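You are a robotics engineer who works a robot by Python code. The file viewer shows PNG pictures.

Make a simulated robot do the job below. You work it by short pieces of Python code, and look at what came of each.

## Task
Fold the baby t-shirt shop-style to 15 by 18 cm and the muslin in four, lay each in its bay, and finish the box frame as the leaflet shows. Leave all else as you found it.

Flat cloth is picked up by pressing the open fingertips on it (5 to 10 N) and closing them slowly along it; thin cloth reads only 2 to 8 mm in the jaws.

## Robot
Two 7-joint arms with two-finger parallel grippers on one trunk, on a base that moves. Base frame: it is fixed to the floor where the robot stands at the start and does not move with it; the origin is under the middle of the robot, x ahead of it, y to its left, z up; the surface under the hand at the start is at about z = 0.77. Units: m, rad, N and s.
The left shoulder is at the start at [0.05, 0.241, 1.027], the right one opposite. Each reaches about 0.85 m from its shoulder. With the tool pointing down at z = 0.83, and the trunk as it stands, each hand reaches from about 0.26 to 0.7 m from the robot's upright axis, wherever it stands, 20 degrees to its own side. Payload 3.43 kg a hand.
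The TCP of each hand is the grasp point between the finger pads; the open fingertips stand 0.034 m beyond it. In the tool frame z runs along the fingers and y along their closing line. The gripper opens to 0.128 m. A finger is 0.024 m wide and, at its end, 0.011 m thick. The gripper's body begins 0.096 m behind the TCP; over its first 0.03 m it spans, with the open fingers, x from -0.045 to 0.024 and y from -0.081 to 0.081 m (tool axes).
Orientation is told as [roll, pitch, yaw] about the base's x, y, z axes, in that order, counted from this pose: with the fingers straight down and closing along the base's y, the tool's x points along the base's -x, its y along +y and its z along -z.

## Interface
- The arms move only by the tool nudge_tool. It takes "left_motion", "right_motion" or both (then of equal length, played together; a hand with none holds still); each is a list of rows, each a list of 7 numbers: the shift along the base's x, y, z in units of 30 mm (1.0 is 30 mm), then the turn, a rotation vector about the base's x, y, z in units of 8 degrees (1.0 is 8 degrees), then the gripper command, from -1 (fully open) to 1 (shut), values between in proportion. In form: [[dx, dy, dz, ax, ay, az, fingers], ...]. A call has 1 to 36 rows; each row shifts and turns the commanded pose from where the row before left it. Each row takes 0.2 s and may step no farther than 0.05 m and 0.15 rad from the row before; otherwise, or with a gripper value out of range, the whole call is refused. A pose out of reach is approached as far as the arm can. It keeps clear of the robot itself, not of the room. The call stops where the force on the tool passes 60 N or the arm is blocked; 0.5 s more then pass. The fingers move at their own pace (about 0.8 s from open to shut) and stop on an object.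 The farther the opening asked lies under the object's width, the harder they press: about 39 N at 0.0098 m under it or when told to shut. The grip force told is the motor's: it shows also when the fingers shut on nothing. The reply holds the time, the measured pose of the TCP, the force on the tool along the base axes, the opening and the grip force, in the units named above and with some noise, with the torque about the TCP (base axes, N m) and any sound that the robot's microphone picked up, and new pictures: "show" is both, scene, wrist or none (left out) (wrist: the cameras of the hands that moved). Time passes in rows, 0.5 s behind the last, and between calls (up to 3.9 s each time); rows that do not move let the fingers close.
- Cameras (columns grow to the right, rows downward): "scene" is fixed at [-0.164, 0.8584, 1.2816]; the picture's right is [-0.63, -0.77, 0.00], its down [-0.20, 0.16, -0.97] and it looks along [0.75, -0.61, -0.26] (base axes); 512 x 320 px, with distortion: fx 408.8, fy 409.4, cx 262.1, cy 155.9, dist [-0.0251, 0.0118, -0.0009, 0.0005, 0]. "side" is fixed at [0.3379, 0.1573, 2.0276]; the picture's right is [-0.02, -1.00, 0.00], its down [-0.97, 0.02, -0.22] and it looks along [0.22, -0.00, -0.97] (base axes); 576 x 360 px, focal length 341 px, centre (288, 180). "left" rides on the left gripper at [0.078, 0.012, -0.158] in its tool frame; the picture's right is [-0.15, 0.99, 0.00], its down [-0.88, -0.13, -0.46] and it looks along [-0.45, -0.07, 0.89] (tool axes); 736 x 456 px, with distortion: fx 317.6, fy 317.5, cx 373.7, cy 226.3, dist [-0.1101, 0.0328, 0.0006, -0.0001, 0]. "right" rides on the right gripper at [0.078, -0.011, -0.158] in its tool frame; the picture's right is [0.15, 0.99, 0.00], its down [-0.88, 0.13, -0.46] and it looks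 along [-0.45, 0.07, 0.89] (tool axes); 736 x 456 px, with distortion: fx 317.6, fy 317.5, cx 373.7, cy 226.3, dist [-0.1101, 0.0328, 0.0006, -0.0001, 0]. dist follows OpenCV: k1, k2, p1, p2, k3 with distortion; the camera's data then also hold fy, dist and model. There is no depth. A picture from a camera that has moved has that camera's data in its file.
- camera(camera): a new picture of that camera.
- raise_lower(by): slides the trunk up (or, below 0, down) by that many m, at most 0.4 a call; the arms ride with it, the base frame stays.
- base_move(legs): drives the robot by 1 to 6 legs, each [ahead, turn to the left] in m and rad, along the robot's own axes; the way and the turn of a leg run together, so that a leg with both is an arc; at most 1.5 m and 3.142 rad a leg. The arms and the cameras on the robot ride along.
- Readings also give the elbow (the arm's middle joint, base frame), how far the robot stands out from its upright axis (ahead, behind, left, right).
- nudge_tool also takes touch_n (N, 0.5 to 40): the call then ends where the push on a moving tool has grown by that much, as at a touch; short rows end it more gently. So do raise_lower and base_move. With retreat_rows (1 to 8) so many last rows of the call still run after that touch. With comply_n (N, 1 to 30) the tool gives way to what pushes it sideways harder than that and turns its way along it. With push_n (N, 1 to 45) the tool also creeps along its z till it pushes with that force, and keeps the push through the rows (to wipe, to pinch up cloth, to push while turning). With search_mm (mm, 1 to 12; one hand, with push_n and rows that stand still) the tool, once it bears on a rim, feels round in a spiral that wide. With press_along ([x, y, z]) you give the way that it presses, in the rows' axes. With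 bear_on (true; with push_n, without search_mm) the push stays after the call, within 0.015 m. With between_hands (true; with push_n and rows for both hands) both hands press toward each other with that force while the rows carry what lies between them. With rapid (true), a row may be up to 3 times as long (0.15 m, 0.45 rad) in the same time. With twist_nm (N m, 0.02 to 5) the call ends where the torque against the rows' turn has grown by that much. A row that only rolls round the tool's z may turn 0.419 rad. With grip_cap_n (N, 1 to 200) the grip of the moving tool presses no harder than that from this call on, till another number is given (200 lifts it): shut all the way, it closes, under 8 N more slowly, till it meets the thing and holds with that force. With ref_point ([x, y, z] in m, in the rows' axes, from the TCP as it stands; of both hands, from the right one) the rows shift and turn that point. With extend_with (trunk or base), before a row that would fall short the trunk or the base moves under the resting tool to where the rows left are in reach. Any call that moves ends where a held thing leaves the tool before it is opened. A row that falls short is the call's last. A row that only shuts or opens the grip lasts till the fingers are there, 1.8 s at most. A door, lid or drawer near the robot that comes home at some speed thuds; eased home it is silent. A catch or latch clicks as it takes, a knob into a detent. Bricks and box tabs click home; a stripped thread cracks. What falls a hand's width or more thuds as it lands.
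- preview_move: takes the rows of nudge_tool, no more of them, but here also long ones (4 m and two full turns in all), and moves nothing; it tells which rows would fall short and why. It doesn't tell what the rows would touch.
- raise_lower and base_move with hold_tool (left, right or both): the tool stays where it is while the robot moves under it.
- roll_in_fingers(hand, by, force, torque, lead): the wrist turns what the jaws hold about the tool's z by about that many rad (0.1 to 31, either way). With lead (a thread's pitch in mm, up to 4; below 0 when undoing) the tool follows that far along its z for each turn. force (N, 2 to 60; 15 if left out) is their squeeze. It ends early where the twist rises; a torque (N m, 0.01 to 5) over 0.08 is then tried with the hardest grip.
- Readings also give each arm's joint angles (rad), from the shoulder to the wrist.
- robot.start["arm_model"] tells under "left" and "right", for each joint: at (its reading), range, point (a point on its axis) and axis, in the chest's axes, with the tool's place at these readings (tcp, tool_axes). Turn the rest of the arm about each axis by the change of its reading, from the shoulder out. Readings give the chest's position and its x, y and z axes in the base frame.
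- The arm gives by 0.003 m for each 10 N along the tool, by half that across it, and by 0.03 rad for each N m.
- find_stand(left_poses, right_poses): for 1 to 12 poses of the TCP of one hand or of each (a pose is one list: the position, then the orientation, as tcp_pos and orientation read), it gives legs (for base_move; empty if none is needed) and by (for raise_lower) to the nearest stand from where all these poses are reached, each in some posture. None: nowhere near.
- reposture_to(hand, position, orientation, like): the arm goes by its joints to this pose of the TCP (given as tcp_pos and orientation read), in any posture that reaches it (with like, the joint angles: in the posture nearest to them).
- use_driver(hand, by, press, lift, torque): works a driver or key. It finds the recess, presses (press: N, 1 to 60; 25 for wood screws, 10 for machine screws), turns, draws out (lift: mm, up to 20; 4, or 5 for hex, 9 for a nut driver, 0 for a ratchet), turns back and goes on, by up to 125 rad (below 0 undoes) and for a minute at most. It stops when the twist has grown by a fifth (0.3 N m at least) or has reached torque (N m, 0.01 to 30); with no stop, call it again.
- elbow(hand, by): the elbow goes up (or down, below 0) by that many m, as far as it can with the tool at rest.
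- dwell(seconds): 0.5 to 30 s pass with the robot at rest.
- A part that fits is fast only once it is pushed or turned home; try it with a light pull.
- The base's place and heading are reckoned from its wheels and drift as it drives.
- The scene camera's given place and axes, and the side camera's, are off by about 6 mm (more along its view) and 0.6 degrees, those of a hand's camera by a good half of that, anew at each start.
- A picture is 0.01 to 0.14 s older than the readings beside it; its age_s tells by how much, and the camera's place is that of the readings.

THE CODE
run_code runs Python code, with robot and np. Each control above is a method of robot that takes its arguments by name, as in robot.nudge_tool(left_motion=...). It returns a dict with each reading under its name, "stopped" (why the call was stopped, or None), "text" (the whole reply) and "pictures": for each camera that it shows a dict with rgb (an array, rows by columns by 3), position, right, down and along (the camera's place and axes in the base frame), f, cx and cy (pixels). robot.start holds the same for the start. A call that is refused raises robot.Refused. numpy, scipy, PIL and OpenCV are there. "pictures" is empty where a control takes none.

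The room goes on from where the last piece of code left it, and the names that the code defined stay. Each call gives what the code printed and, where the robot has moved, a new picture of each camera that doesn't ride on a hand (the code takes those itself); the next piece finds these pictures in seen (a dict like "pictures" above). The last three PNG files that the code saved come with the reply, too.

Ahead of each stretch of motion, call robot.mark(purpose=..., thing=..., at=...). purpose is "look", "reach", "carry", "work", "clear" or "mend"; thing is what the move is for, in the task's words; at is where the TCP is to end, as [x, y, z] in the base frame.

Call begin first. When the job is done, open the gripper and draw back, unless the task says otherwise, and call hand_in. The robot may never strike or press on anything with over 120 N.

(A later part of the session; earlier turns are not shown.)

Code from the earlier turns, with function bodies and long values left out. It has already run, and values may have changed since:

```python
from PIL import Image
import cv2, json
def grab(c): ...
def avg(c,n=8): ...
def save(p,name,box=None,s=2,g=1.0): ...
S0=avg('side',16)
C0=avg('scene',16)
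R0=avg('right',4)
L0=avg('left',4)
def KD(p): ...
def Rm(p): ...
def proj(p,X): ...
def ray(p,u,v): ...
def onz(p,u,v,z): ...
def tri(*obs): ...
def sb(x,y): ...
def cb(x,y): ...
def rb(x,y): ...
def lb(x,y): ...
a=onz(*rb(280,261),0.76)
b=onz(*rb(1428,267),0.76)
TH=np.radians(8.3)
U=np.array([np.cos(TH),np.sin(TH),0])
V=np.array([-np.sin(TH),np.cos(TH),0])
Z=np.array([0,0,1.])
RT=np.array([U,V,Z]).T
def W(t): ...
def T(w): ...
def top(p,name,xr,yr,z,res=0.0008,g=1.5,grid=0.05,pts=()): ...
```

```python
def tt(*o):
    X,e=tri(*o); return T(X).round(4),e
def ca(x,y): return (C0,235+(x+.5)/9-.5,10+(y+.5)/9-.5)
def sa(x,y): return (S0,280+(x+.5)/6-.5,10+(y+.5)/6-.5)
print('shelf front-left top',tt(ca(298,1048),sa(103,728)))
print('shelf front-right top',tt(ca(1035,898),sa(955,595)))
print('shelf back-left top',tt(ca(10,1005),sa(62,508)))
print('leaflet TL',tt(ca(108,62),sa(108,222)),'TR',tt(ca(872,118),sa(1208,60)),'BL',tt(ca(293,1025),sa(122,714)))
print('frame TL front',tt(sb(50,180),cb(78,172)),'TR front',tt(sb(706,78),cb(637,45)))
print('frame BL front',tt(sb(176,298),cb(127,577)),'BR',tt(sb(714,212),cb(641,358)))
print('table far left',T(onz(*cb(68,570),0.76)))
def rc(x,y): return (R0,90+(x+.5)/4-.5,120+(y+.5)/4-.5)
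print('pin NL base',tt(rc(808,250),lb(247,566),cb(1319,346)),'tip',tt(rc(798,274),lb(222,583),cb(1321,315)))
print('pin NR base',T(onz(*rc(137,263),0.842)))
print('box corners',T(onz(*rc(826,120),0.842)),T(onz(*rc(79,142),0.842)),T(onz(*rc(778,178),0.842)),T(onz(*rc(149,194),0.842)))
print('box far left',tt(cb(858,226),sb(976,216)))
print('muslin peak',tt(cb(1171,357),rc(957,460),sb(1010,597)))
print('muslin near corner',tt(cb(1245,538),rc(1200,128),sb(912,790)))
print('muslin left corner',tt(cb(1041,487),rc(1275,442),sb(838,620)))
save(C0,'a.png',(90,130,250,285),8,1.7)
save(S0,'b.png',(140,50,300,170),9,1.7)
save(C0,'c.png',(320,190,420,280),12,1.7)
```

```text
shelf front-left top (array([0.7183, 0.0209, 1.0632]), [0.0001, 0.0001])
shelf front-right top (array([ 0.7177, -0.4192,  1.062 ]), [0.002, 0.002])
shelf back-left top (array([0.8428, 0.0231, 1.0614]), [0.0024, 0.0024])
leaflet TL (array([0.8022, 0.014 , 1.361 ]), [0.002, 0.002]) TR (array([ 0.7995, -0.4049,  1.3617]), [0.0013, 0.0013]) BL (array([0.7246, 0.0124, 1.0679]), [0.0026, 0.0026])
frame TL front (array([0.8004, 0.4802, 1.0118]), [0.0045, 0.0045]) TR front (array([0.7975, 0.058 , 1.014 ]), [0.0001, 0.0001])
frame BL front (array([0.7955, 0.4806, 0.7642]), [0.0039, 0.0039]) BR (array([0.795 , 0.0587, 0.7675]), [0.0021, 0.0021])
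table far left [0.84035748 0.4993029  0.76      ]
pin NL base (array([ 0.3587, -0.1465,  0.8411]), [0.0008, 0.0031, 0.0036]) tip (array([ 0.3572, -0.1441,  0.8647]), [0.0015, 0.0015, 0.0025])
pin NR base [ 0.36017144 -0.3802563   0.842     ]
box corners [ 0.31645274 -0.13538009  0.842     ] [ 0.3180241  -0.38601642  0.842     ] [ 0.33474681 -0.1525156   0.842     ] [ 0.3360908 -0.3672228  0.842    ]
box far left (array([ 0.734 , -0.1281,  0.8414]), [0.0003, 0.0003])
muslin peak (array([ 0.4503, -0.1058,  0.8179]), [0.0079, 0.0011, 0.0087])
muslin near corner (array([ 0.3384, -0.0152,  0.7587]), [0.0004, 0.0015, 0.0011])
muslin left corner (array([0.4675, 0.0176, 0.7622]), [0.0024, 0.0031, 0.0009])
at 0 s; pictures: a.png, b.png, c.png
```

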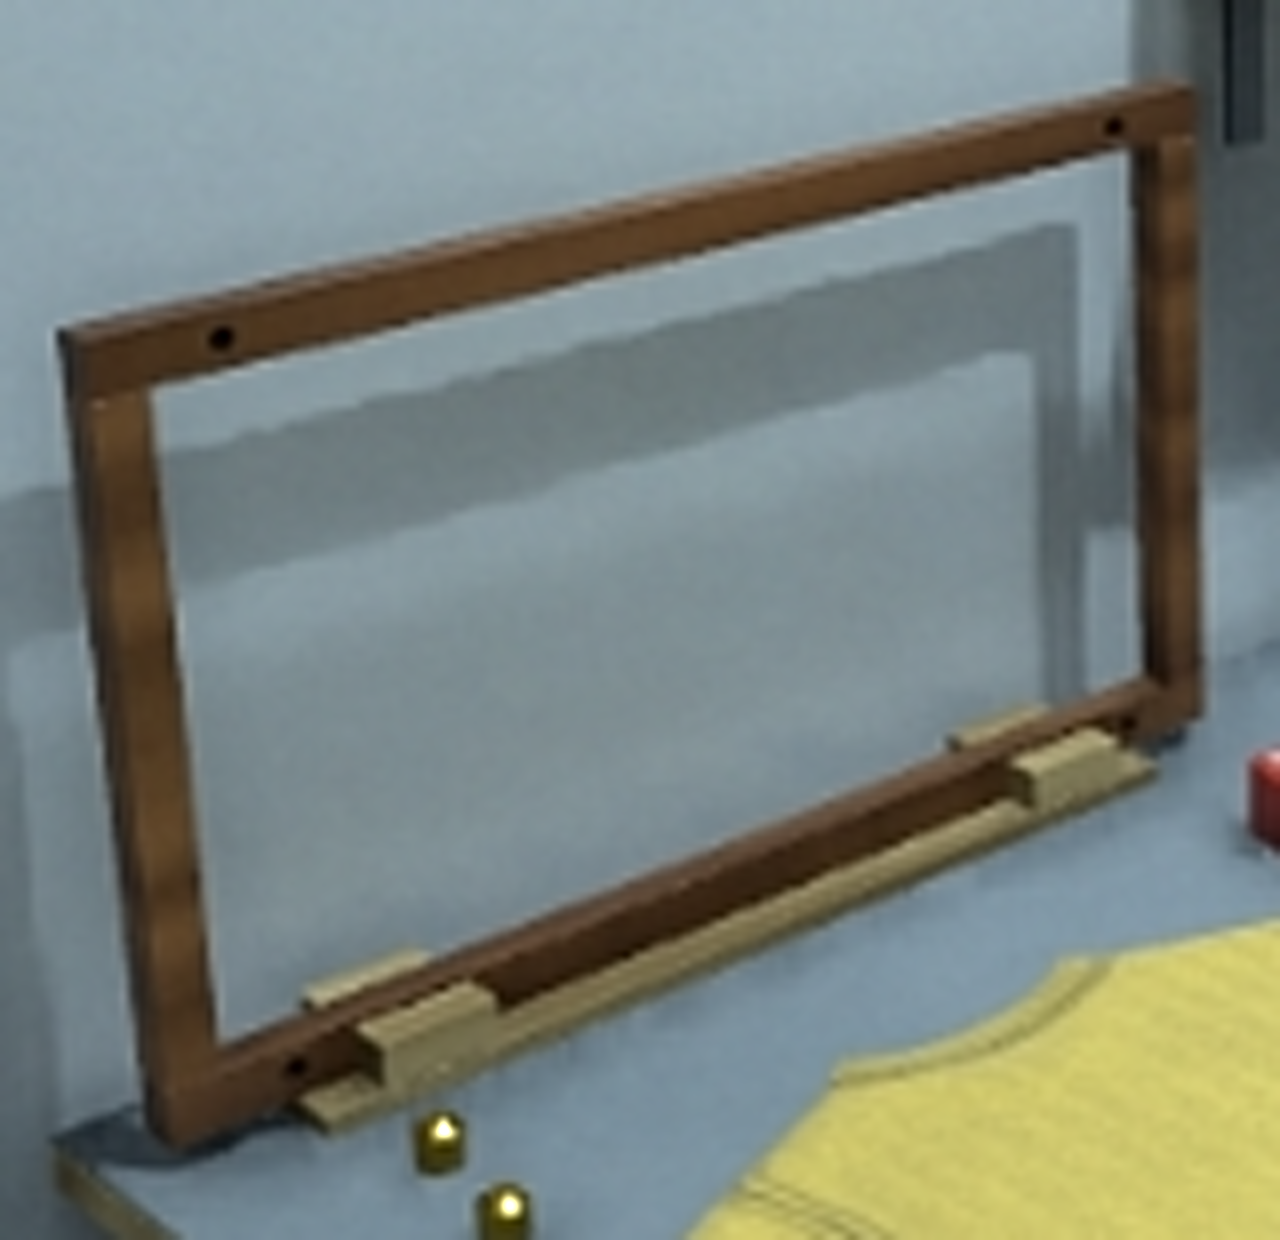

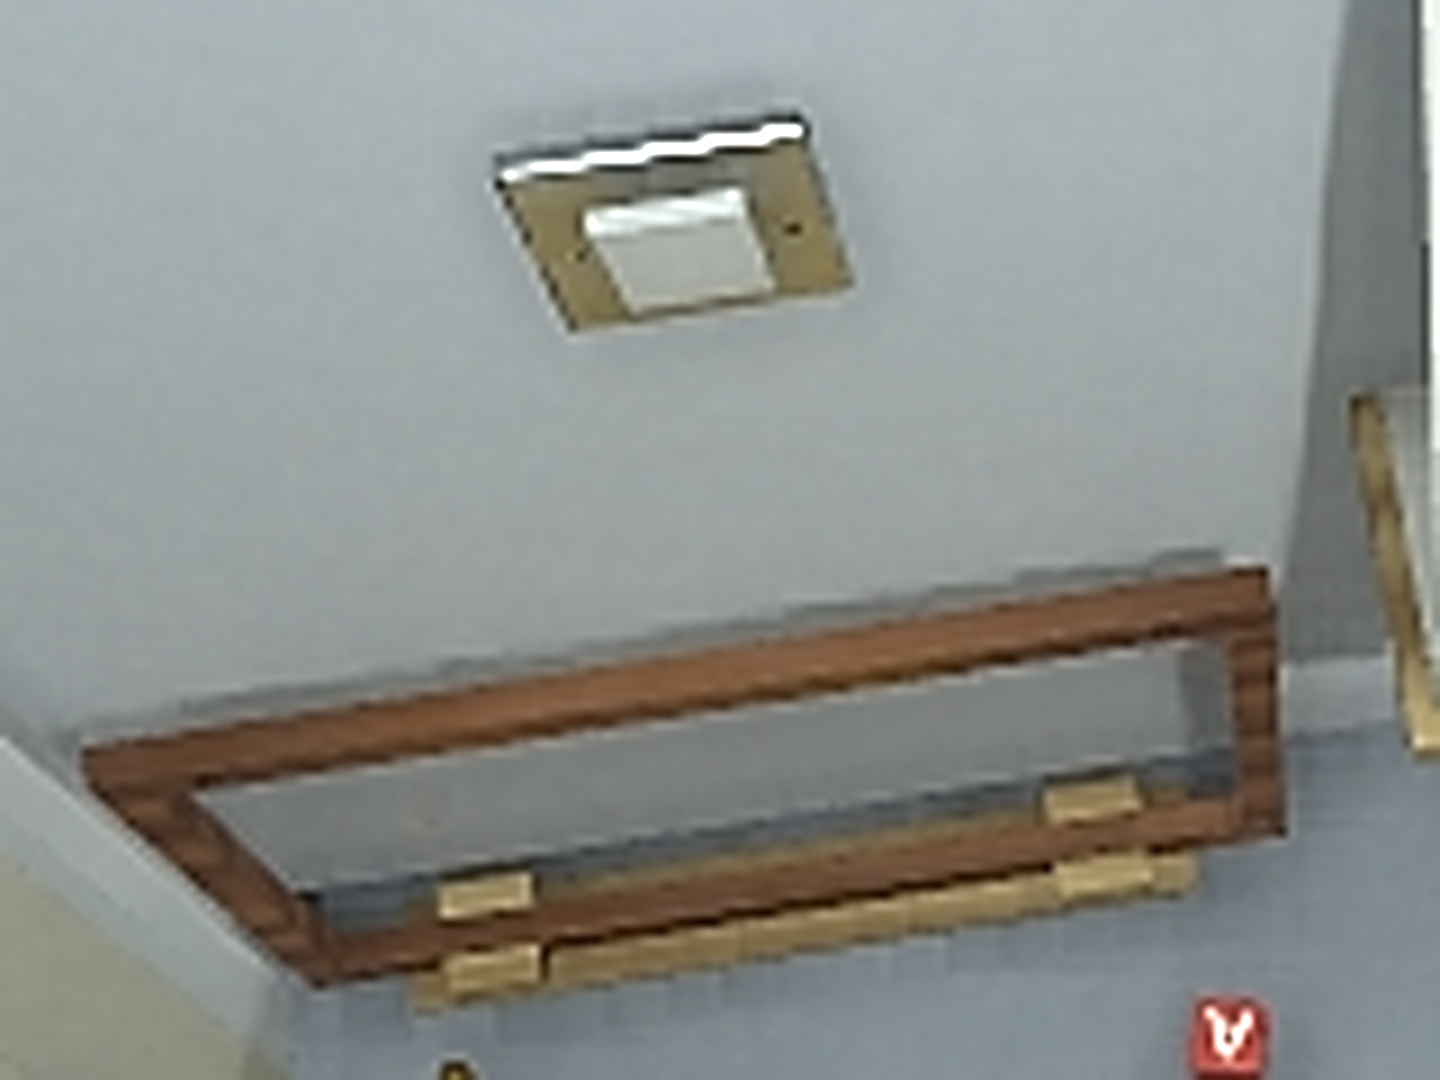

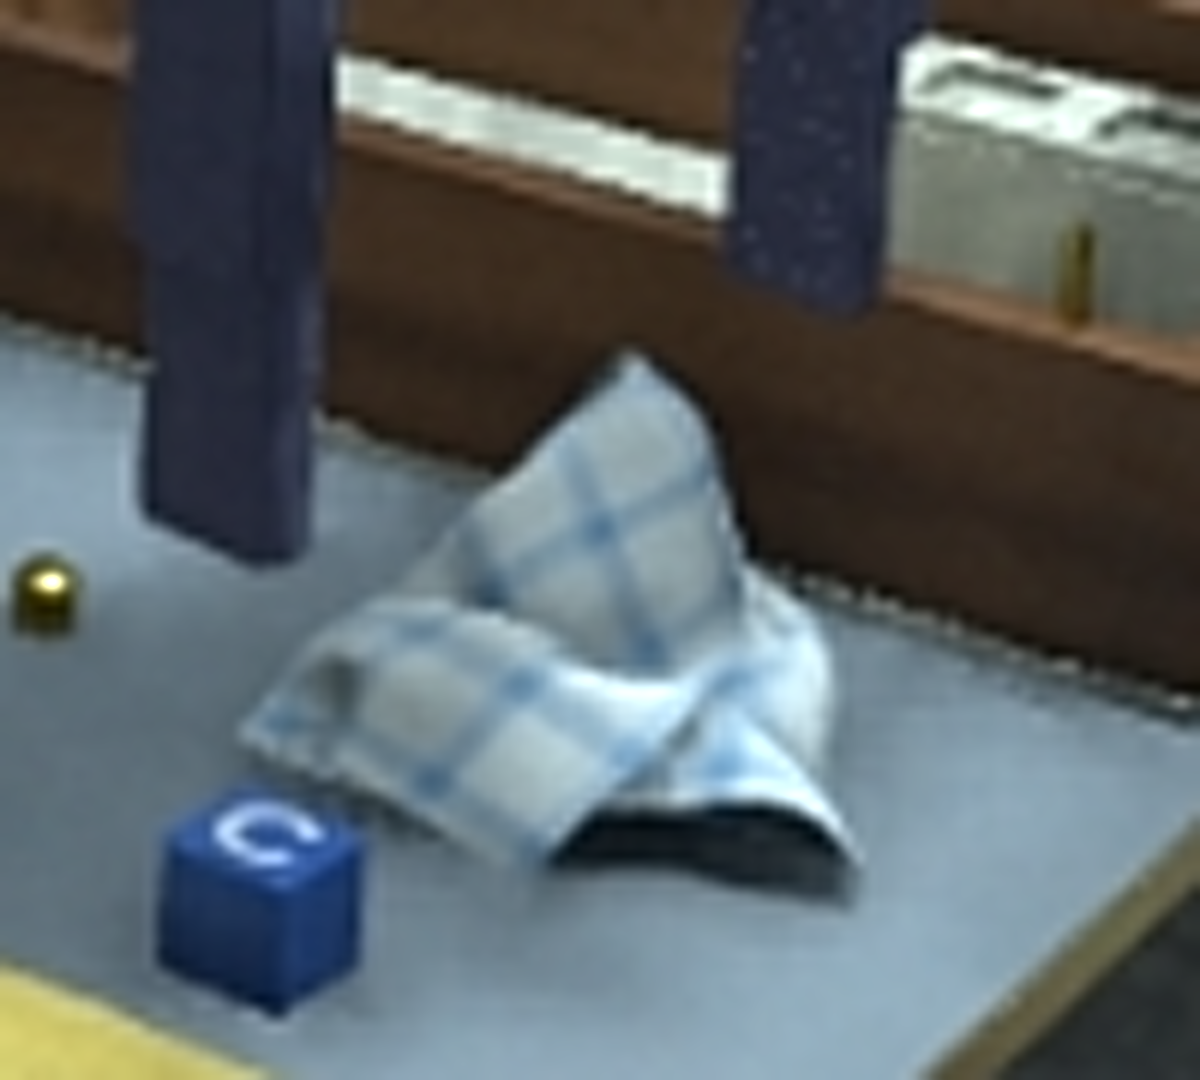

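```python
from scipy.spatial.transform import Rotation as Rot, Slerp
for px in [(20,90),(75,84),(120,73),(165,62),(215,38),(236,20)]:
    print(px,[onz(L0,*px,z)[:2].round(3) for z in (1.0,0.9,0.76,0.6)])
for px in [(340,320),(300,335),(385,330)]:
    print(px,[onz(S0,*px,z)[:2].round(3) for z in (1.2,1.1,0.9,0.76)])
print('wheel',tt(rb(870,130),lb(630,180)),tt(rb(650,95),lb(405,218)))
print('leg feet',T(onz(*rb(1005,205),0)),T(onz(*rb(585,205),0)),T(onz(*rb(530,148),0)))
R00=np.diag([-1.,1,-1])
def Rof(o): return Rot.from_euler('xyz',o).as_matrix()@R00
def Oof(R): return Rot.from_matrix(R@R00).as_euler('xyz')
def ori(yaw=0,lu=0,lv=0):
    """tool orientation (base axes) : yaw deg in table frame; fingers point forward by lu deg, to the left by lv deg"""
    rv=np.radians([lv,-lu,0.])
    return RT@Rot.from_rotvec(rv).as_matrix()@Rot.from_euler('z',yaw,degrees=True).as_matrix()@R00
def ps(p,R): return list(map(float,W(p)))+list(map(float,Oof(R)))
zt=0.794
Lp=[ps((0.59,0.44,zt),ori()),ps((0.59,0.24,zt),ori(0,0,35)),ps((0.36,0.15,zt),ori()),ps((0.36,0.22,zt),ori(0,0,-35))]
Rp=[ps((0.36,0.37,zt),ori()),ps((0.36,0.31,zt),ori(0,0,35)),ps((0.59,0.08,zt),ori()),ps((0.59,0.28,zt),ori(0,0,-35)),ps((0.68,-0.235,0.81),ori(90,15,0))]
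r=robot.find_stand(left_poses=Lp,right_poses=Rp); print(r)
a=C0['rgb']; print(a[152:156,150:160].mean((0,1)),a[170:174,150:160].mean((0,1)),a[172:176,125:135].mean((0,1)),a[158:162,125:135].mean((0,1)))
save(S0,'a.png',(140,240,540,360),4,1.4)
```

```text
(20, 90) [array([0.154, 0.097]), array([ 0.141, -0.013]), array([ 0.123, -0.168]), array([ 0.102, -0.346])]
(75, 84) [array([0.156, 0.129]), array([0.144, 0.036]), array([ 0.128, -0.093]), array([ 0.109, -0.24 ])]
(120, 73) [array([0.156, 0.156]), array([0.144, 0.08 ]), array([ 0.127, -0.027]), array([ 0.107, -0.149])]
(165, 62) [array([0.155, 0.182]), array([0.143, 0.121]), array([0.126, 0.036]), array([ 0.106, -0.061])]
(215, 38) [array([0.15 , 0.211]), array([0.134, 0.168]), array([0.113, 0.107]), array([0.088, 0.037])]
(236, 20) [array([0.144, 0.224]), array([0.126, 0.188]), array([0.099, 0.137]), array([0.07 , 0.079])]
(340, 320) [array([0.198, 0.041]), array([0.181, 0.027]), array([ 0.147, -0.001]), array([ 0.123, -0.02 ])]
(300, 335) [array([0.167, 0.133]), array([0.147, 0.13 ]), array([0.106, 0.125]), array([0.077, 0.121])]
(385, 330) [array([ 0.175, -0.059]), array([ 0.155, -0.085]), array([ 0.115, -0.138]), array([ 0.088, -0.174])]
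wheel (array([0.2176, 0.1102, 0.3823]), [0.0025, 0.0025]) (array([ 0.1772, -0.152 ,  0.413 ]), [0.0013, 0.0013])
leg feet [0.33336281 0.44209779 0.        ] [ 3.39425745e-01 -3.38901572e-01 -2.22044605e-16] [ 0.23821829 -0.42978817  0.        ]
{'stopped': None, 'text': 'legs: None\nby: None', 'legs': None, 'by': None, 'pictures': {}}
[83.8625    94.4859375 98.70625  ] [81.4859375 92.3515625 95.63125  ] [68.60625 70.89375 68.96875] [82.1625   93.228125 97.709375]
at 0 s; pictures: scene, side, a.png
```

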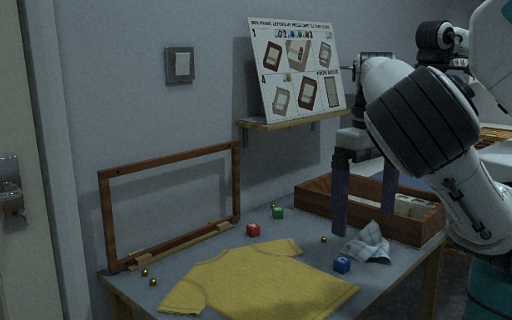

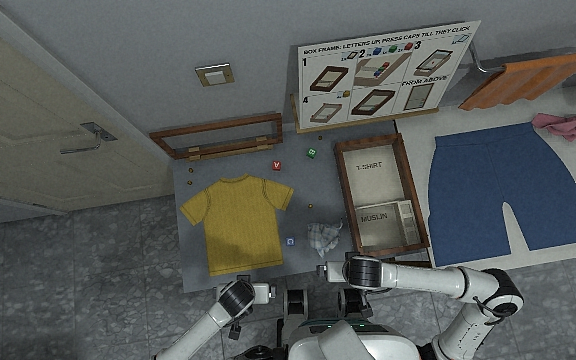

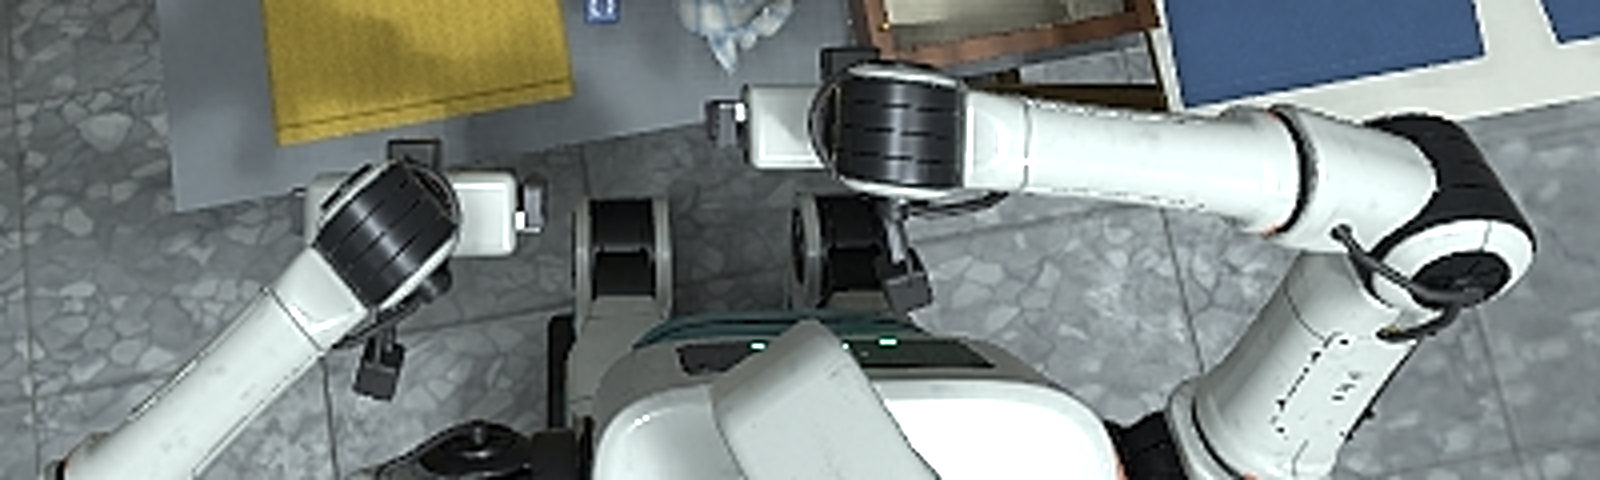

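```python
from scipy.optimize import least_squares
AM=robot.start['arm_model']
def fk(h,q,chest=(np.zeros(3),np.eye(3))):
    m=AM[h]; R=np.eye(3); t=np.zeros(3); pts=[]
    for i in range(7):
        p=np.array(m['point'][i]); a=np.array(m['axis'][i]); a=a/np.linalg.norm(a)
        pts.append(R@p+t)
        Ri=Rot.from_rotvec(a*(q[i]-m['at'][i])).as_matrix()
        t=R@(p-Ri@p)+t; R=R@Ri
    tcp=R@np.array(m['tcp'])+t; Rt=R@np.array(m['tool_axes']).T
    c,Rc=chest
    return Rc@tcp+c,Rc@Rt,np.array(pts)@Rc.T+c
def chestof(u,v,hd,z=1.027):
    return W((u,v,z)),Rot.from_euler('z',np.radians(hd)+TH).as_matrix()
def ik(h,p,R,chest,q0=None):
    m=AM[h]; rg=np.array(m['range']); q0=np.array(m['at'] if q0 is None else q0)
    def f(q):
        t,Rt,_=fk(h,q,chest)
        return np.r_[(t-W(p))*10,Rot.from_matrix(Rt@R.T).as_rotvec(),0.01*(q-q0)]
    s=least_squares(f,np.clip(q0,rg[:,0]+.05,rg[:,1]-.05),bounds=(rg[:,0]+.03,rg[:,1]-.03),max_nfev=60)
    t,Rt,pts=fk(h,s.x,chest)
    return s.x,np.linalg.norm(t-W(p)),np.linalg.norm(s.fun[3:6]),T(pts[3])
tests=[('left',(0.59,0.44,zt),ori()),('left',(0.59,0.24,zt),ori(0,0,35)),('left',(0.36,0.15,zt),ori()),('left',(0.36,0.22,zt),ori(0,0,-35)),
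('right',(0.36,0.37,zt),ori()),('right',(0.36,0.31,zt),ori(0,0,35)),('right',(0.59,0.08,zt),ori()),('right',(0.59,0.28,zt),ori(0,0,-35)),('right',(0.68,-0.235,0.81),ori(90,15,0))]
for st in [(0.06,0.12,0),(0.06,0.2,0),(0.06,0.26,0)]:
    print(st)
    for h,p,R in tests:
        q,e,er,el=ik(h,p,R,chestof(*st))
        print(' ',h,p,round(e,3),round(er,3),q.round(2),el.round(2))
for h,p,R in tests:
    r=robot.find_stand(**{h+'_poses':[ps(p,R)]}); print(h,p,r['legs'],r['by'])
```

```text
(0.06, 0.12, 0)
  left (0.59, 0.44, 0.794) 0.0 0.0 [-0.97  2.53  0.54  1.43 -0.92  1.08 -2.74] [0.33 0.53 1.16]
  left (0.59, 0.24, 0.794) 0.036 0.728 [-1.12  2.54  1.01  1.87 -1.6   1.03 -2.  ] [0.35 0.52 1.13]
  left (0.36, 0.15, 0.794) 0.018 0.329 [-1.12  2.54  1.11  2.34 -1.46  0.86 -1.5 ] [0.35 0.52 1.13]
  left (0.36, 0.22, 0.794) 0.0 0.0 [-0.77  2.35  0.48  2.42 -1.03  0.33 -2.25] [0.28 0.58 1.18]
  right (0.36, 0.37, 0.794) 0.01 0.219 [ 1.56 -0.37 -1.57  1.35 -1.59  1.35 -1.42] [0.39 0.01 1.02]
  right (0.36, 0.31, 0.794) 0.0 0.0 [ 1.66  0.04 -1.77  1.89 -1.77  0.78 -1.19] [ 0.42 -0.11  1.05]
  right (0.59, 0.08, 0.794) 0.0 0.0 [ 1.83  0.16 -1.99  1.24 -1.2   1.32 -2.17] [ 0.41 -0.15  1.1 ]
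  right (0.59, 0.28, 0.794) 0.024 0.564 [ 1.56 -0.37 -1.57  0.83 -1.87  1.57 -2.02] [0.39 0.01 1.02]
  right (0.68, -0.235, 0.81) 0.012 0.618 [ 2.12  0.8  -2.54  1.79 -2.3   0.76 -2.97] [ 0.31 -0.34  1.13]
(0.06, 0.2, 0)
  left (0.59, 0.44, 0.794) 0.001 0.018 [-1.12  2.54  0.87  1.49 -1.14  1.19 -2.47] [0.35 0.61 1.13]
  left (0.59, 0.24, 0.794) 0.058 0.965 [-1.12  2.54  1.01  1.93 -1.62  0.79 -1.93] [0.35 0.6  1.13]
  left (0.36, 0.15, 0.794) 0.05 0.605 [-1.12  2.54  1.05  2.35 -1.56  0.54 -1.46] [0.35 0.6  1.13]
  left (0.36, 0.22, 0.794) 0.0 0.001 [-1.02  2.54  0.83  2.37 -1.52  0.37 -1.56] [0.34 0.61 1.15]
  right (0.36, 0.37, 0.794) 0.0 0.0 [ 1.99 -0.37 -1.89  1.46 -1.09  1.18 -1.47] [0.37 0.09 1.14]
  right (0.36, 0.31, 0.794) 0.0 0.0 [ 1.61  0.31 -1.75  2.12 -1.81  0.82 -1.25] [ 0.41 -0.12  1.04]
  right (0.59, 0.08, 0.794) 0.0 0.0 [ 1.85  0.38 -2.01  1.39 -1.24  1.31 -2.23] [ 0.4  -0.14  1.1 ]
  right (0.59, 0.28, 0.794) 0.013 0.306 [ 1.54 -0.37 -1.57  0.74 -1.92  1.79 -2.12] [0.39 0.09 1.02]
  right (0.68, -0.235, 0.81) 0.015 0.725 [ 2.08  0.99 -2.54  1.74 -2.51  0.7  -2.97] [ 0.28 -0.29  1.1 ]
(0.06, 0.26, 0)
  left (0.59, 0.44, 0.794) 0.007 0.154 [-1.12  2.54  0.93  1.62 -1.21  1.05 -2.31] [0.35 0.66 1.13]
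  left (0.59, 0.24, 0.794) 0.083 1.129 [-1.12  2.54  1.    1.96 -1.64  0.62 -1.87] [0.35 0.66 1.13]
  left (0.36, 0.15, 0.794) 0.089 0.757 [-1.12  2.54  1.02  2.36 -1.63  0.37 -1.4 ] [0.35 0.66 1.13]
  left (0.36, 0.22, 0.794) 0.026 0.159 [-1.12  2.54  0.9   2.36 -1.75  0.27 -1.36] [0.35 0.66 1.13]
  right (0.36, 0.37, 0.794) 0.0 0.0 [ 2.03 -0.19 -1.91  1.71 -1.14  1.12 -1.42] [0.38 0.1  1.15]
  right (0.36, 0.31, 0.794) 0.0 0.0 [ 1.62  0.53 -1.77  2.26 -1.77  0.81 -1.35] [ 0.39 -0.12  1.04]
  right (0.59, 0.08, 0.794) 0.0 0.0 [ 1.87  0.52 -2.03  1.45 -1.27  1.31 -2.32] [ 0.38 -0.12  1.1 ]
  right (0.59, 0.28, 0.794) 0.005 0.12 [ 1.51 -0.37 -1.58  0.63 -1.98  1.92 -2.22] [0.39 0.15 1.01]
  right (0.68, -0.235, 0.81) 0.018 0.783 [ 2.02  1.19 -2.54  1.6  -2.83  0.32 -2.97] [ 0.23 -0.26  1.07]
left (0.59, 0.44, 0.794) [[0.075, 0.0]] 0.0
left (0.59, 0.24, 0.794) [[0.075, 0.0]] 0.0
left (0.36, 0.15, 0.794) [] 0.0
left (0.36, 0.22, 0.794) [] 0.0
right (0.36, 0.37, 0.794) [[0.0, -1.571], [-0.3, 0.0], [0.0, 1.571]] 0.0
right (0.36, 0.31, 0.794) [[0.0, -1.571], [-0.075, 0.0], [0.0, 1.571]] 0.0
right (0.59, 0.08, 0.794) [[0.0, 1.25], [0.2372, 0.0], [0.0, -1.25]] 0.0
right (0.59, 0.28, 0.794) [[0.0, -1.571], [-0.225, 0.0], [0.0, 2.618]] 0.0
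right (0.68, -0.235, 0.81) [[0.075, 0.0], [0.0, 0.262]] 0.0
at 0 s; pictures: scene, side
```

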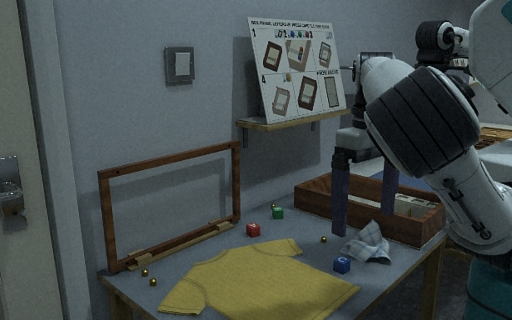

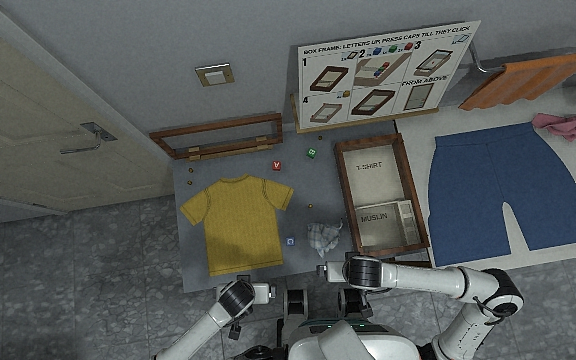

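```python
rng=np.random.default_rng(0)
ch=chestof(0.06,0.22,0)
sols=[]
for k in range(12):
    q0=np.array([2.0,0.3,rng.choice([-1.9,1.9]),1.5,rng.choice([-1.2,1.2]),1.3,rng.uniform(-2.5,2.5)])
    q,e,er,el=ik('left',(0.59,0.44,zt),ori(),ch,q0)
    if e<1e-3: print(q.round(2),el.round(2))
```

```text
[ 1.91  0.6  -2.08  1.46 -1.25  1.3  -2.4 ] [0.36 0.62 1.1 ]
[ 2.13  0.43 -2.49  1.46 -0.91  1.06 -2.53] [0.36 0.58 1.17]
[ 2.13  0.44 -2.49  1.46 -0.91  1.06 -2.53] [0.36 0.58 1.16]
[ 2.1   0.46 -2.44  1.46  2.18 -1.09  0.64] [0.36 0.59 1.16]
[ 1.82  0.64 -1.95  1.46 -1.34  1.37 -2.38] [0.36 0.63 1.08]
[ 1.88  0.62 -2.04  1.46 -1.28  1.32 -2.39] [0.36 0.63 1.1 ]
at 0 s; pictures: none, as the robot has not moved
```

```python
ST=dict(robot.start)
def upd(r,show=True):
    global ST
    ST.update({k:v for k,v in r.items() if k not in('pictures',)})
    if show: rep()
    return r
def pos(h): return T(np.array(ST[h+'_tcp_pos']))
def rot(h): return Rof(ST[h+'_orientation'])
def rep():
    print('t',ST['clock'],'stopped:',ST['stopped'],'chest',T(ST['chest position']).round(3),'hd',round(np.degrees(ST['robot x, y, heading'][2]-TH),1))
    for h in('left','right'):
        print(' ',h,pos(h).round(4),'z',T(rot(h)[:,2]).round(2),'y',T(rot(h)[:,1]).round(2),'F',T(ST[h+'_contact_force']).round(1),'M',T(ST[h+'_moment']).round(2),'w',ST[h+'_grip_width'],'g',ST[h+'_gripper_force'],'q',np.round(ST[h+'_joint angles'],2))
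    ex=[l for l in ST['text'].split('\n') if not l.startswith(('left_','right_','clock','trunk','robot x','stands','chest'))]
    if ex: print('  |',' | '.join(ex))
def mark(p,t,at): robot.mark(purpose=p,thing=t,at=[float(x) for x in W(at)])
mark('reach','baby t-shirt',(0.365,0.223,1.07))
tgt=W((0.06,0.22,0)); a=np.arctan2(tgt[1],tgt[0]); d=np.hypot(tgt[0],tgt[1])
r=upd(robot.base_move(legs=[[0,a],[d,0],[0,TH-a]]))
L1=avg('left',3);R1=avg('right',3)
top(L1,'a.png',(0.25,0.80),(-0.1,0.55),0.76,0.0007)
top(R1,'b.png',(0.25,0.80),(-0.45,0.55),0.76,0.0007)
```

```text
t 8.5 stopped: None chest [0.052 0.224 1.027] hd 2.0
  left [0.295  0.5064 1.0113] z [ 0. -0. -1.] y [-0.04  1.   -0.  ] F [-1.4 -1.8 -1.1] M [ 0.37 -0.33  0.03] w 0.1282 g 0.1 q [ 0.12  2.19  0.55  2.24 -0.68  1.62 -2.3 ]
  right [0.356  0.2388 1.0719] z [-0.  0. -1.] y [-0.04  1.    0.  ] F [-0.2 -0.6  1. ] M [ 0.16 -0.01  0.06] w 0.1282 g 0.1 q [ 2.41  0.22 -1.57  1.61 -0.74  1.7  -1.69]
at 9 s; pictures: scene, side, a.png, b.png
```

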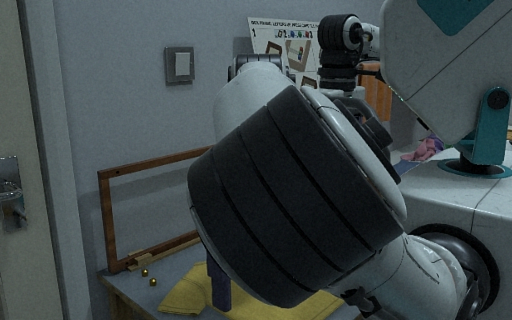

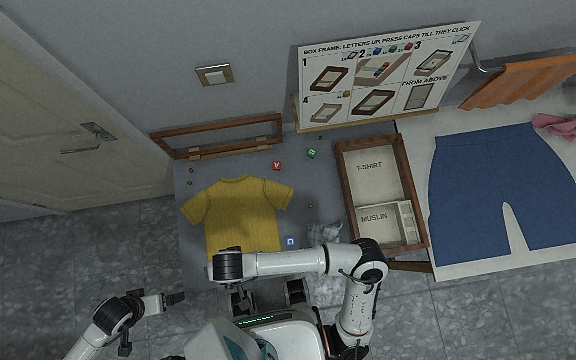

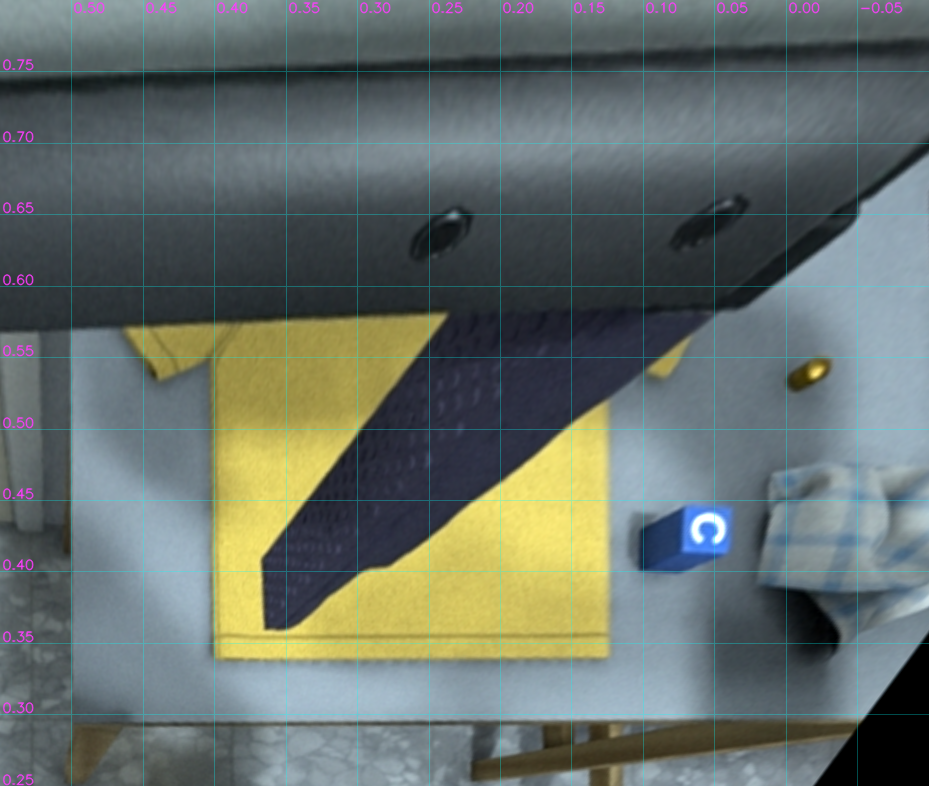

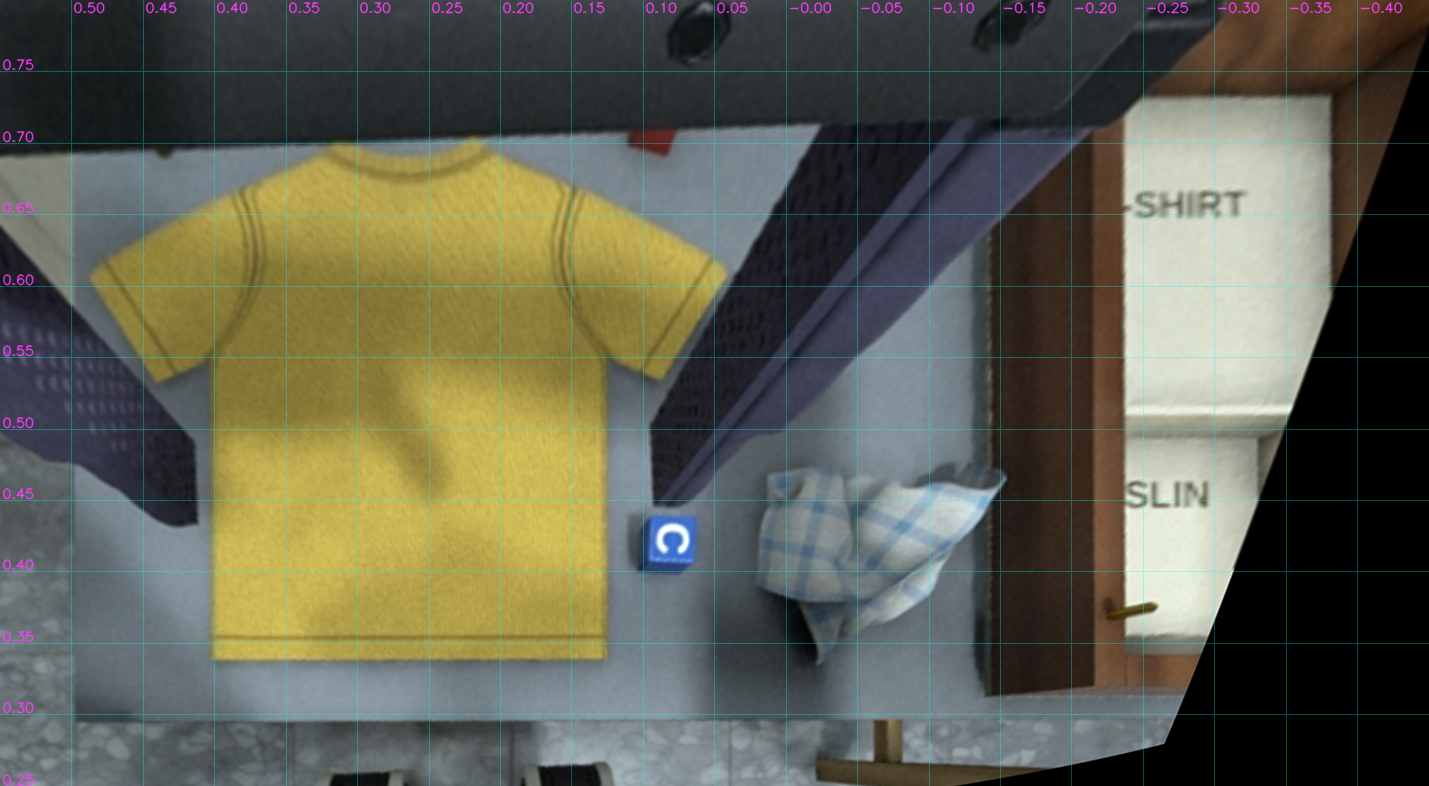

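```python
def chest():
    return np.array(ST['chest position']),np.array(ST['chest axes']).T
print(ST['chest axes'])
for h in('left','right'): print(T(fk(h,ST[h+'_joint angles'],chest())[0]).round(4))
p=(0.53,0.45,0.92)
q,e,er,el=ik('left',p,ori(),chest(),[2.1,0.45,-2.3,1.46,-0.95,1.1,-2.5]); print(q.round(2),e,el)
mark('reach','baby t-shirt, left sleeve',p)
r=upd(robot.reposture_to(hand='left',position=list(W(p)),orientation=list(Oof(ori())),like=list(q)))
L1=avg('left',3)
save(L1,'a.png',None,2,1.4)
top(L1,'b.png',(0.40,0.80),(0.2,0.55),0.763,0.0004,grid=0.02)
```

```text
[[0.9835, 0.1811, 0.0001], [-0.1811, 0.9835, -0.0001], [-0.0001, 0.0001, 1.0]]
[0.295  0.5064 1.0114]
[0.356  0.2389 1.0721]
[ 2.35  0.54 -2.31  1.59 -0.91  1.35 -2.47] 1.442571892873139e-06 [0.28960004 0.62229593 1.20987561]
t 13.7 stopped: None chest [0.052 0.224 1.027] hd 2.0
  left [0.5302 0.4501 0.9201] z [-0. -0. -1.] y [-0.  1. -0.] F [-1.5 -0.4 -0.3] M [-0.1  -0.53 -0.08] w 0.1282 g 0.0 q [ 2.31  0.57 -2.24  1.58 -0.96  1.4  -2.44]
  right [0.3561 0.2386 1.0718] z [-0.  0. -1.] y [-0.04  1.    0.  ] F [ 0.3 -1.4  0.9] M [0.14 0.09 0.08] w 0.1282 g 0.0 q [ 2.4   0.22 -1.57  1.61 -0.74  1.7  -1.69]
at 14 s; pictures: scene, side, a.png, b.png
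```

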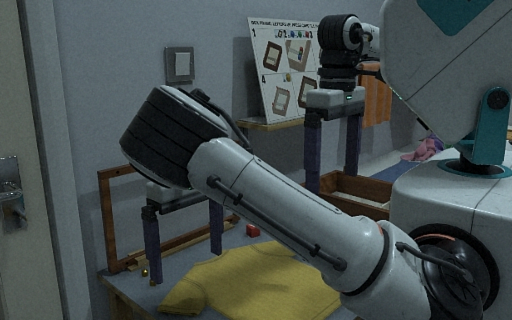

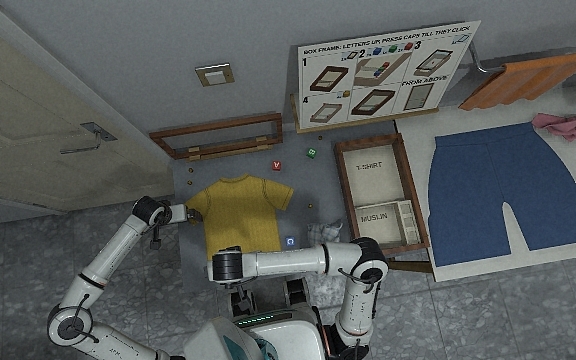

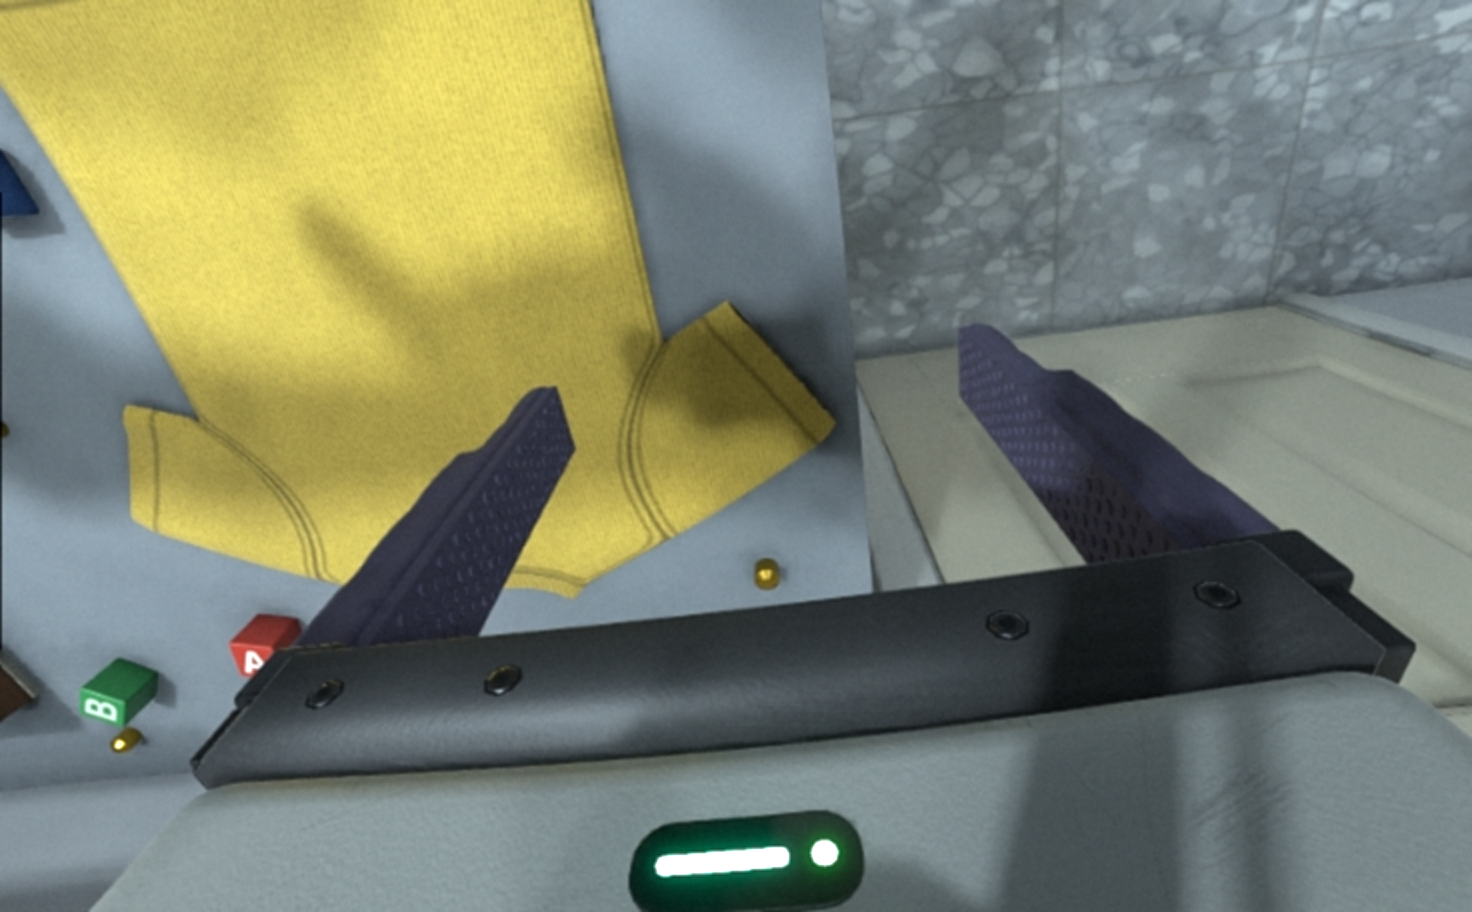

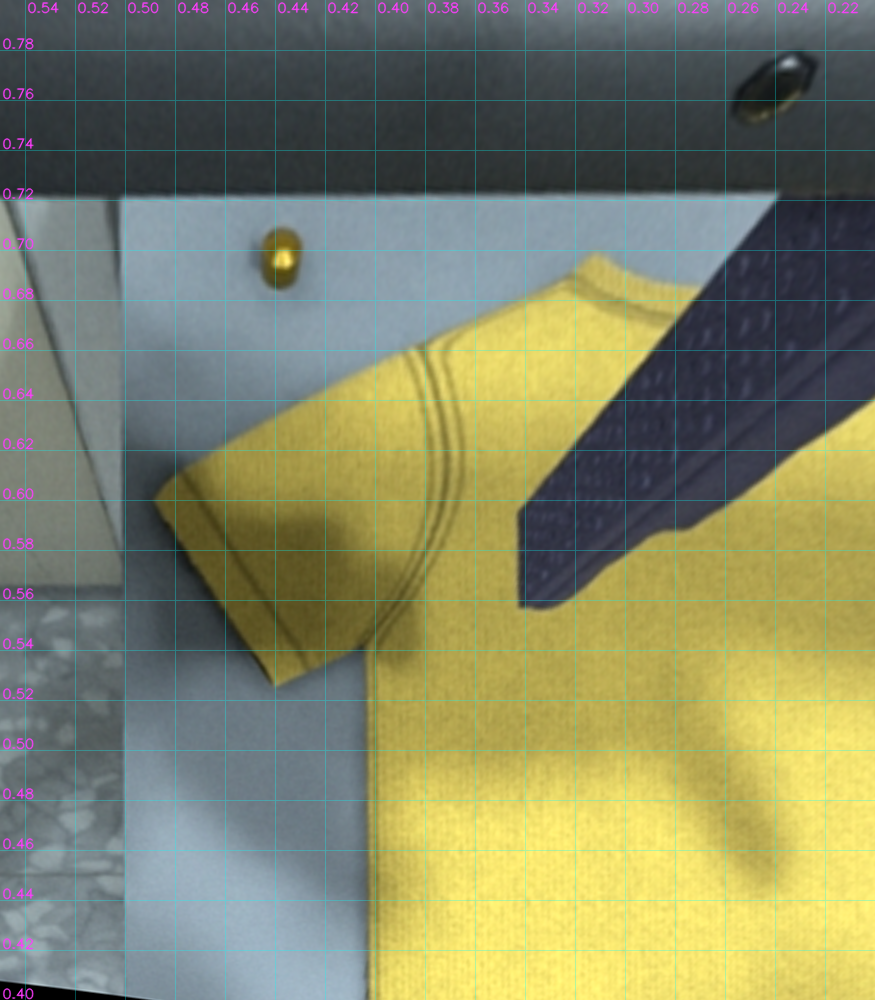

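```python
from scipy.interpolate import PchipInterpolator
GW={'left':0.128,'right':0.128}
CAL=[]   # pictures kept for calibrating the hand cameras
def gcmd(w): return float(np.clip(1-2*w/0.128,-1,1))
def path(h,wps,ease=True):
    """wps: list of (row index, pos(table frame), R or None, opening or None) -> poses per row"""
    ks=[0]; P_=[pos(h)]; Rs=[rot(h)]; ws=[GW[h]]
    for k,p,R,w in wps:
        ks.append(k); P_.append(P_[-1] if p is None else np.array(p,float)); Rs.append(Rs[-1] if R is None else R); ws.append(ws[-1] if w is None else w)
    n=ks[-1]; t=np.arange(n+1.)
    if ease:
        from scipy.interpolate import CubicHermiteSpline
        def herm(Y):
            d=PchipInterpolator(ks,Y).derivative()(ks) if len(ks)>2 else np.array([(Y[1]-Y[0])/n]*2)
            d[0]*=0.3; d[-1]*=0.15
            return CubicHermiteSpline(ks,Y,d)(t)
        Pp=herm(np.array(P_))
        ang=np.r_[0,np.cumsum([Rot.from_matrix(Rs[i+1]@Rs[i].T).magnitude()+1e-7 for i in range(len(Rs)-1)])]
        RR=Slerp(ang,Rot.from_matrix(np.array(Rs)))(np.clip(herm(ang),0,ang[-1]))
    else:
        Pp=np.stack([np.interp(t,ks,np.array(P_)[:,i]) for i in range(3)],1)
        RR=Slerp(ks,Rot.from_matrix(np.array(Rs)))(t)
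    return Pp,RR,np.interp(t,ks,ws)
def torows(Pp,RR,ww):
    rows=[]
    for i in range(1,len(Pp)):
        d=W(Pp[i]-Pp[i-1])/0.03; a=(RR[i]*RR[i-1].inv()).as_rotvec()/np.radians(8)
        rows.append([float(x) for x in np.r_[d,a,gcmd(ww[i])]])
    m=np.array(rows); s=np.linalg.norm(m[:,:3],axis=1).max()*0.03; r=np.linalg.norm(m[:,3:6],axis=1).max()*np.radians(8)
    if s>0.05 or r>0.15: print('steps too long',s,r)
    return rows
def go(L=None,R=None,ease=True,pre=False,show=True,**kw):
    a={}; wend={}
    for h,w in(('left',L),('right',R)):
        if w is None: continue
        pp=path(h,w,ease); a[h+'_motion']=torows(*pp); wend[h]=pp[2][-1]
    if pre:
        t=robot.preview_move(**a)['text']; print('preview:',t); return t
    r=robot.nudge_tool(**a,**kw); GW.update(wend)
    return upd(r,show)
def snap(h,n=3,keep=True):
    p=avg(h,n); p['hand']=h; p['tcp']=np.array(ST[h+'_tcp_pos']); p['R']=rot(h); p['w']=ST[h+'_grip_width']
    if keep: CAL.append(p)
    return p
L1=snap('left');R1=snap('right')
Lw=[(7,(0.59,0.445,0.84),ori(),0.036),(11,(0.595,0.445,0.803),None,None)]
Rw=[(7,(0.362,0.365,0.87),ori(),0.036),(11,(0.362,0.376,0.803),None,None)]
go(Lw,Rw,pre=True)
```

```text
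preview: every row is in reach
at 14 s; pictures: scene, side
```

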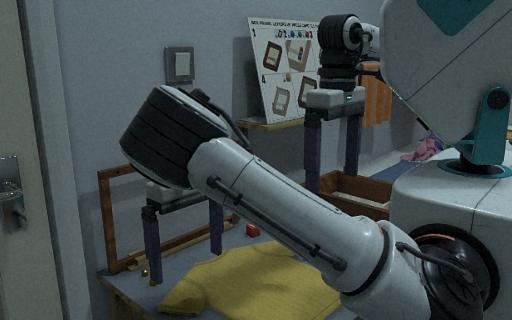

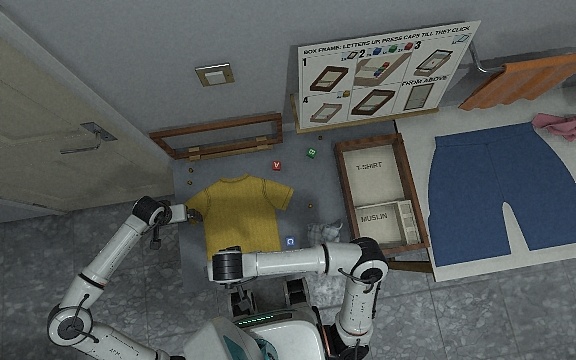

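```python
Lw=[(7,(0.59,0.445,0.845),ori(),0.036),(11,(0.595,0.445,0.809),None,None)]
Rw=[(7,(0.362,0.365,0.875),ori(),0.036),(11,(0.362,0.376,0.809),None,None)]
mark('reach','baby t-shirt, left sleeve and hem corner',(0.595,0.445,0.795))
go(Lw,Rw)
L1=snap('left');R1=snap('right')
def tips(h,p=None):
    w=ST[h+'_grip_width']/2
    return np.array([np.array(ST[h+'_tcp_pos'])+rot(h)@np.array([x,y,0.034]) for x in(.012,-.012) for y in(-w,w)])
def savem(p,name,X,box=None,s=2,g=1.4):
    save(p,name,box,s,g); a=np.array(Image.open(name)); o=np.array(box[:2]) if box else np.zeros(2)
    for u in proj(p,X):
        u=(u-o+.5)*s-.5; cv2.drawMarker(a,(int(round(u[0])),int(round(u[1]))),(255,0,0),cv2.MARKER_CROSS,10,1)
    Image.fromarray(a).save(name)
savem(L1,'a.png',tips('left'),(200,40,560,300),4)
savem(R1,'b.png',tips('right'),(200,40,560,300),4)
```

```text
t 16.3 stopped: None chest [0.052 0.224 1.027] hd 2.0
  left [0.5947 0.4448 0.8085] z [ 0.  0. -1.] y [-0.  1.  0.] F [-0.6  0.2  0.9] M [ 0.02 -0.18  0.15] w 0.0356 g 0.1 q [ 1.94  0.49 -2.13  1.34 -1.16  1.3  -2.48]
  right [0.362  0.3761 0.8091] z [ 0. -0. -1.] y [ 0.  1. -0.] F [ 0.1 -1.5  1.4] M [ 0.19  0.13 -0.08] w 0.0364 g 0.0 q [ 2.05 -0.27 -1.91  1.54 -1.06  1.16 -1.47]
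  | left joints allow a turn about the tool's z of: [0.524, -5.585] | right joints allow a turn about the tool's z of: [0.0, -1.571]
at 16 s; pictures: scene, side, a.png, b.png
```

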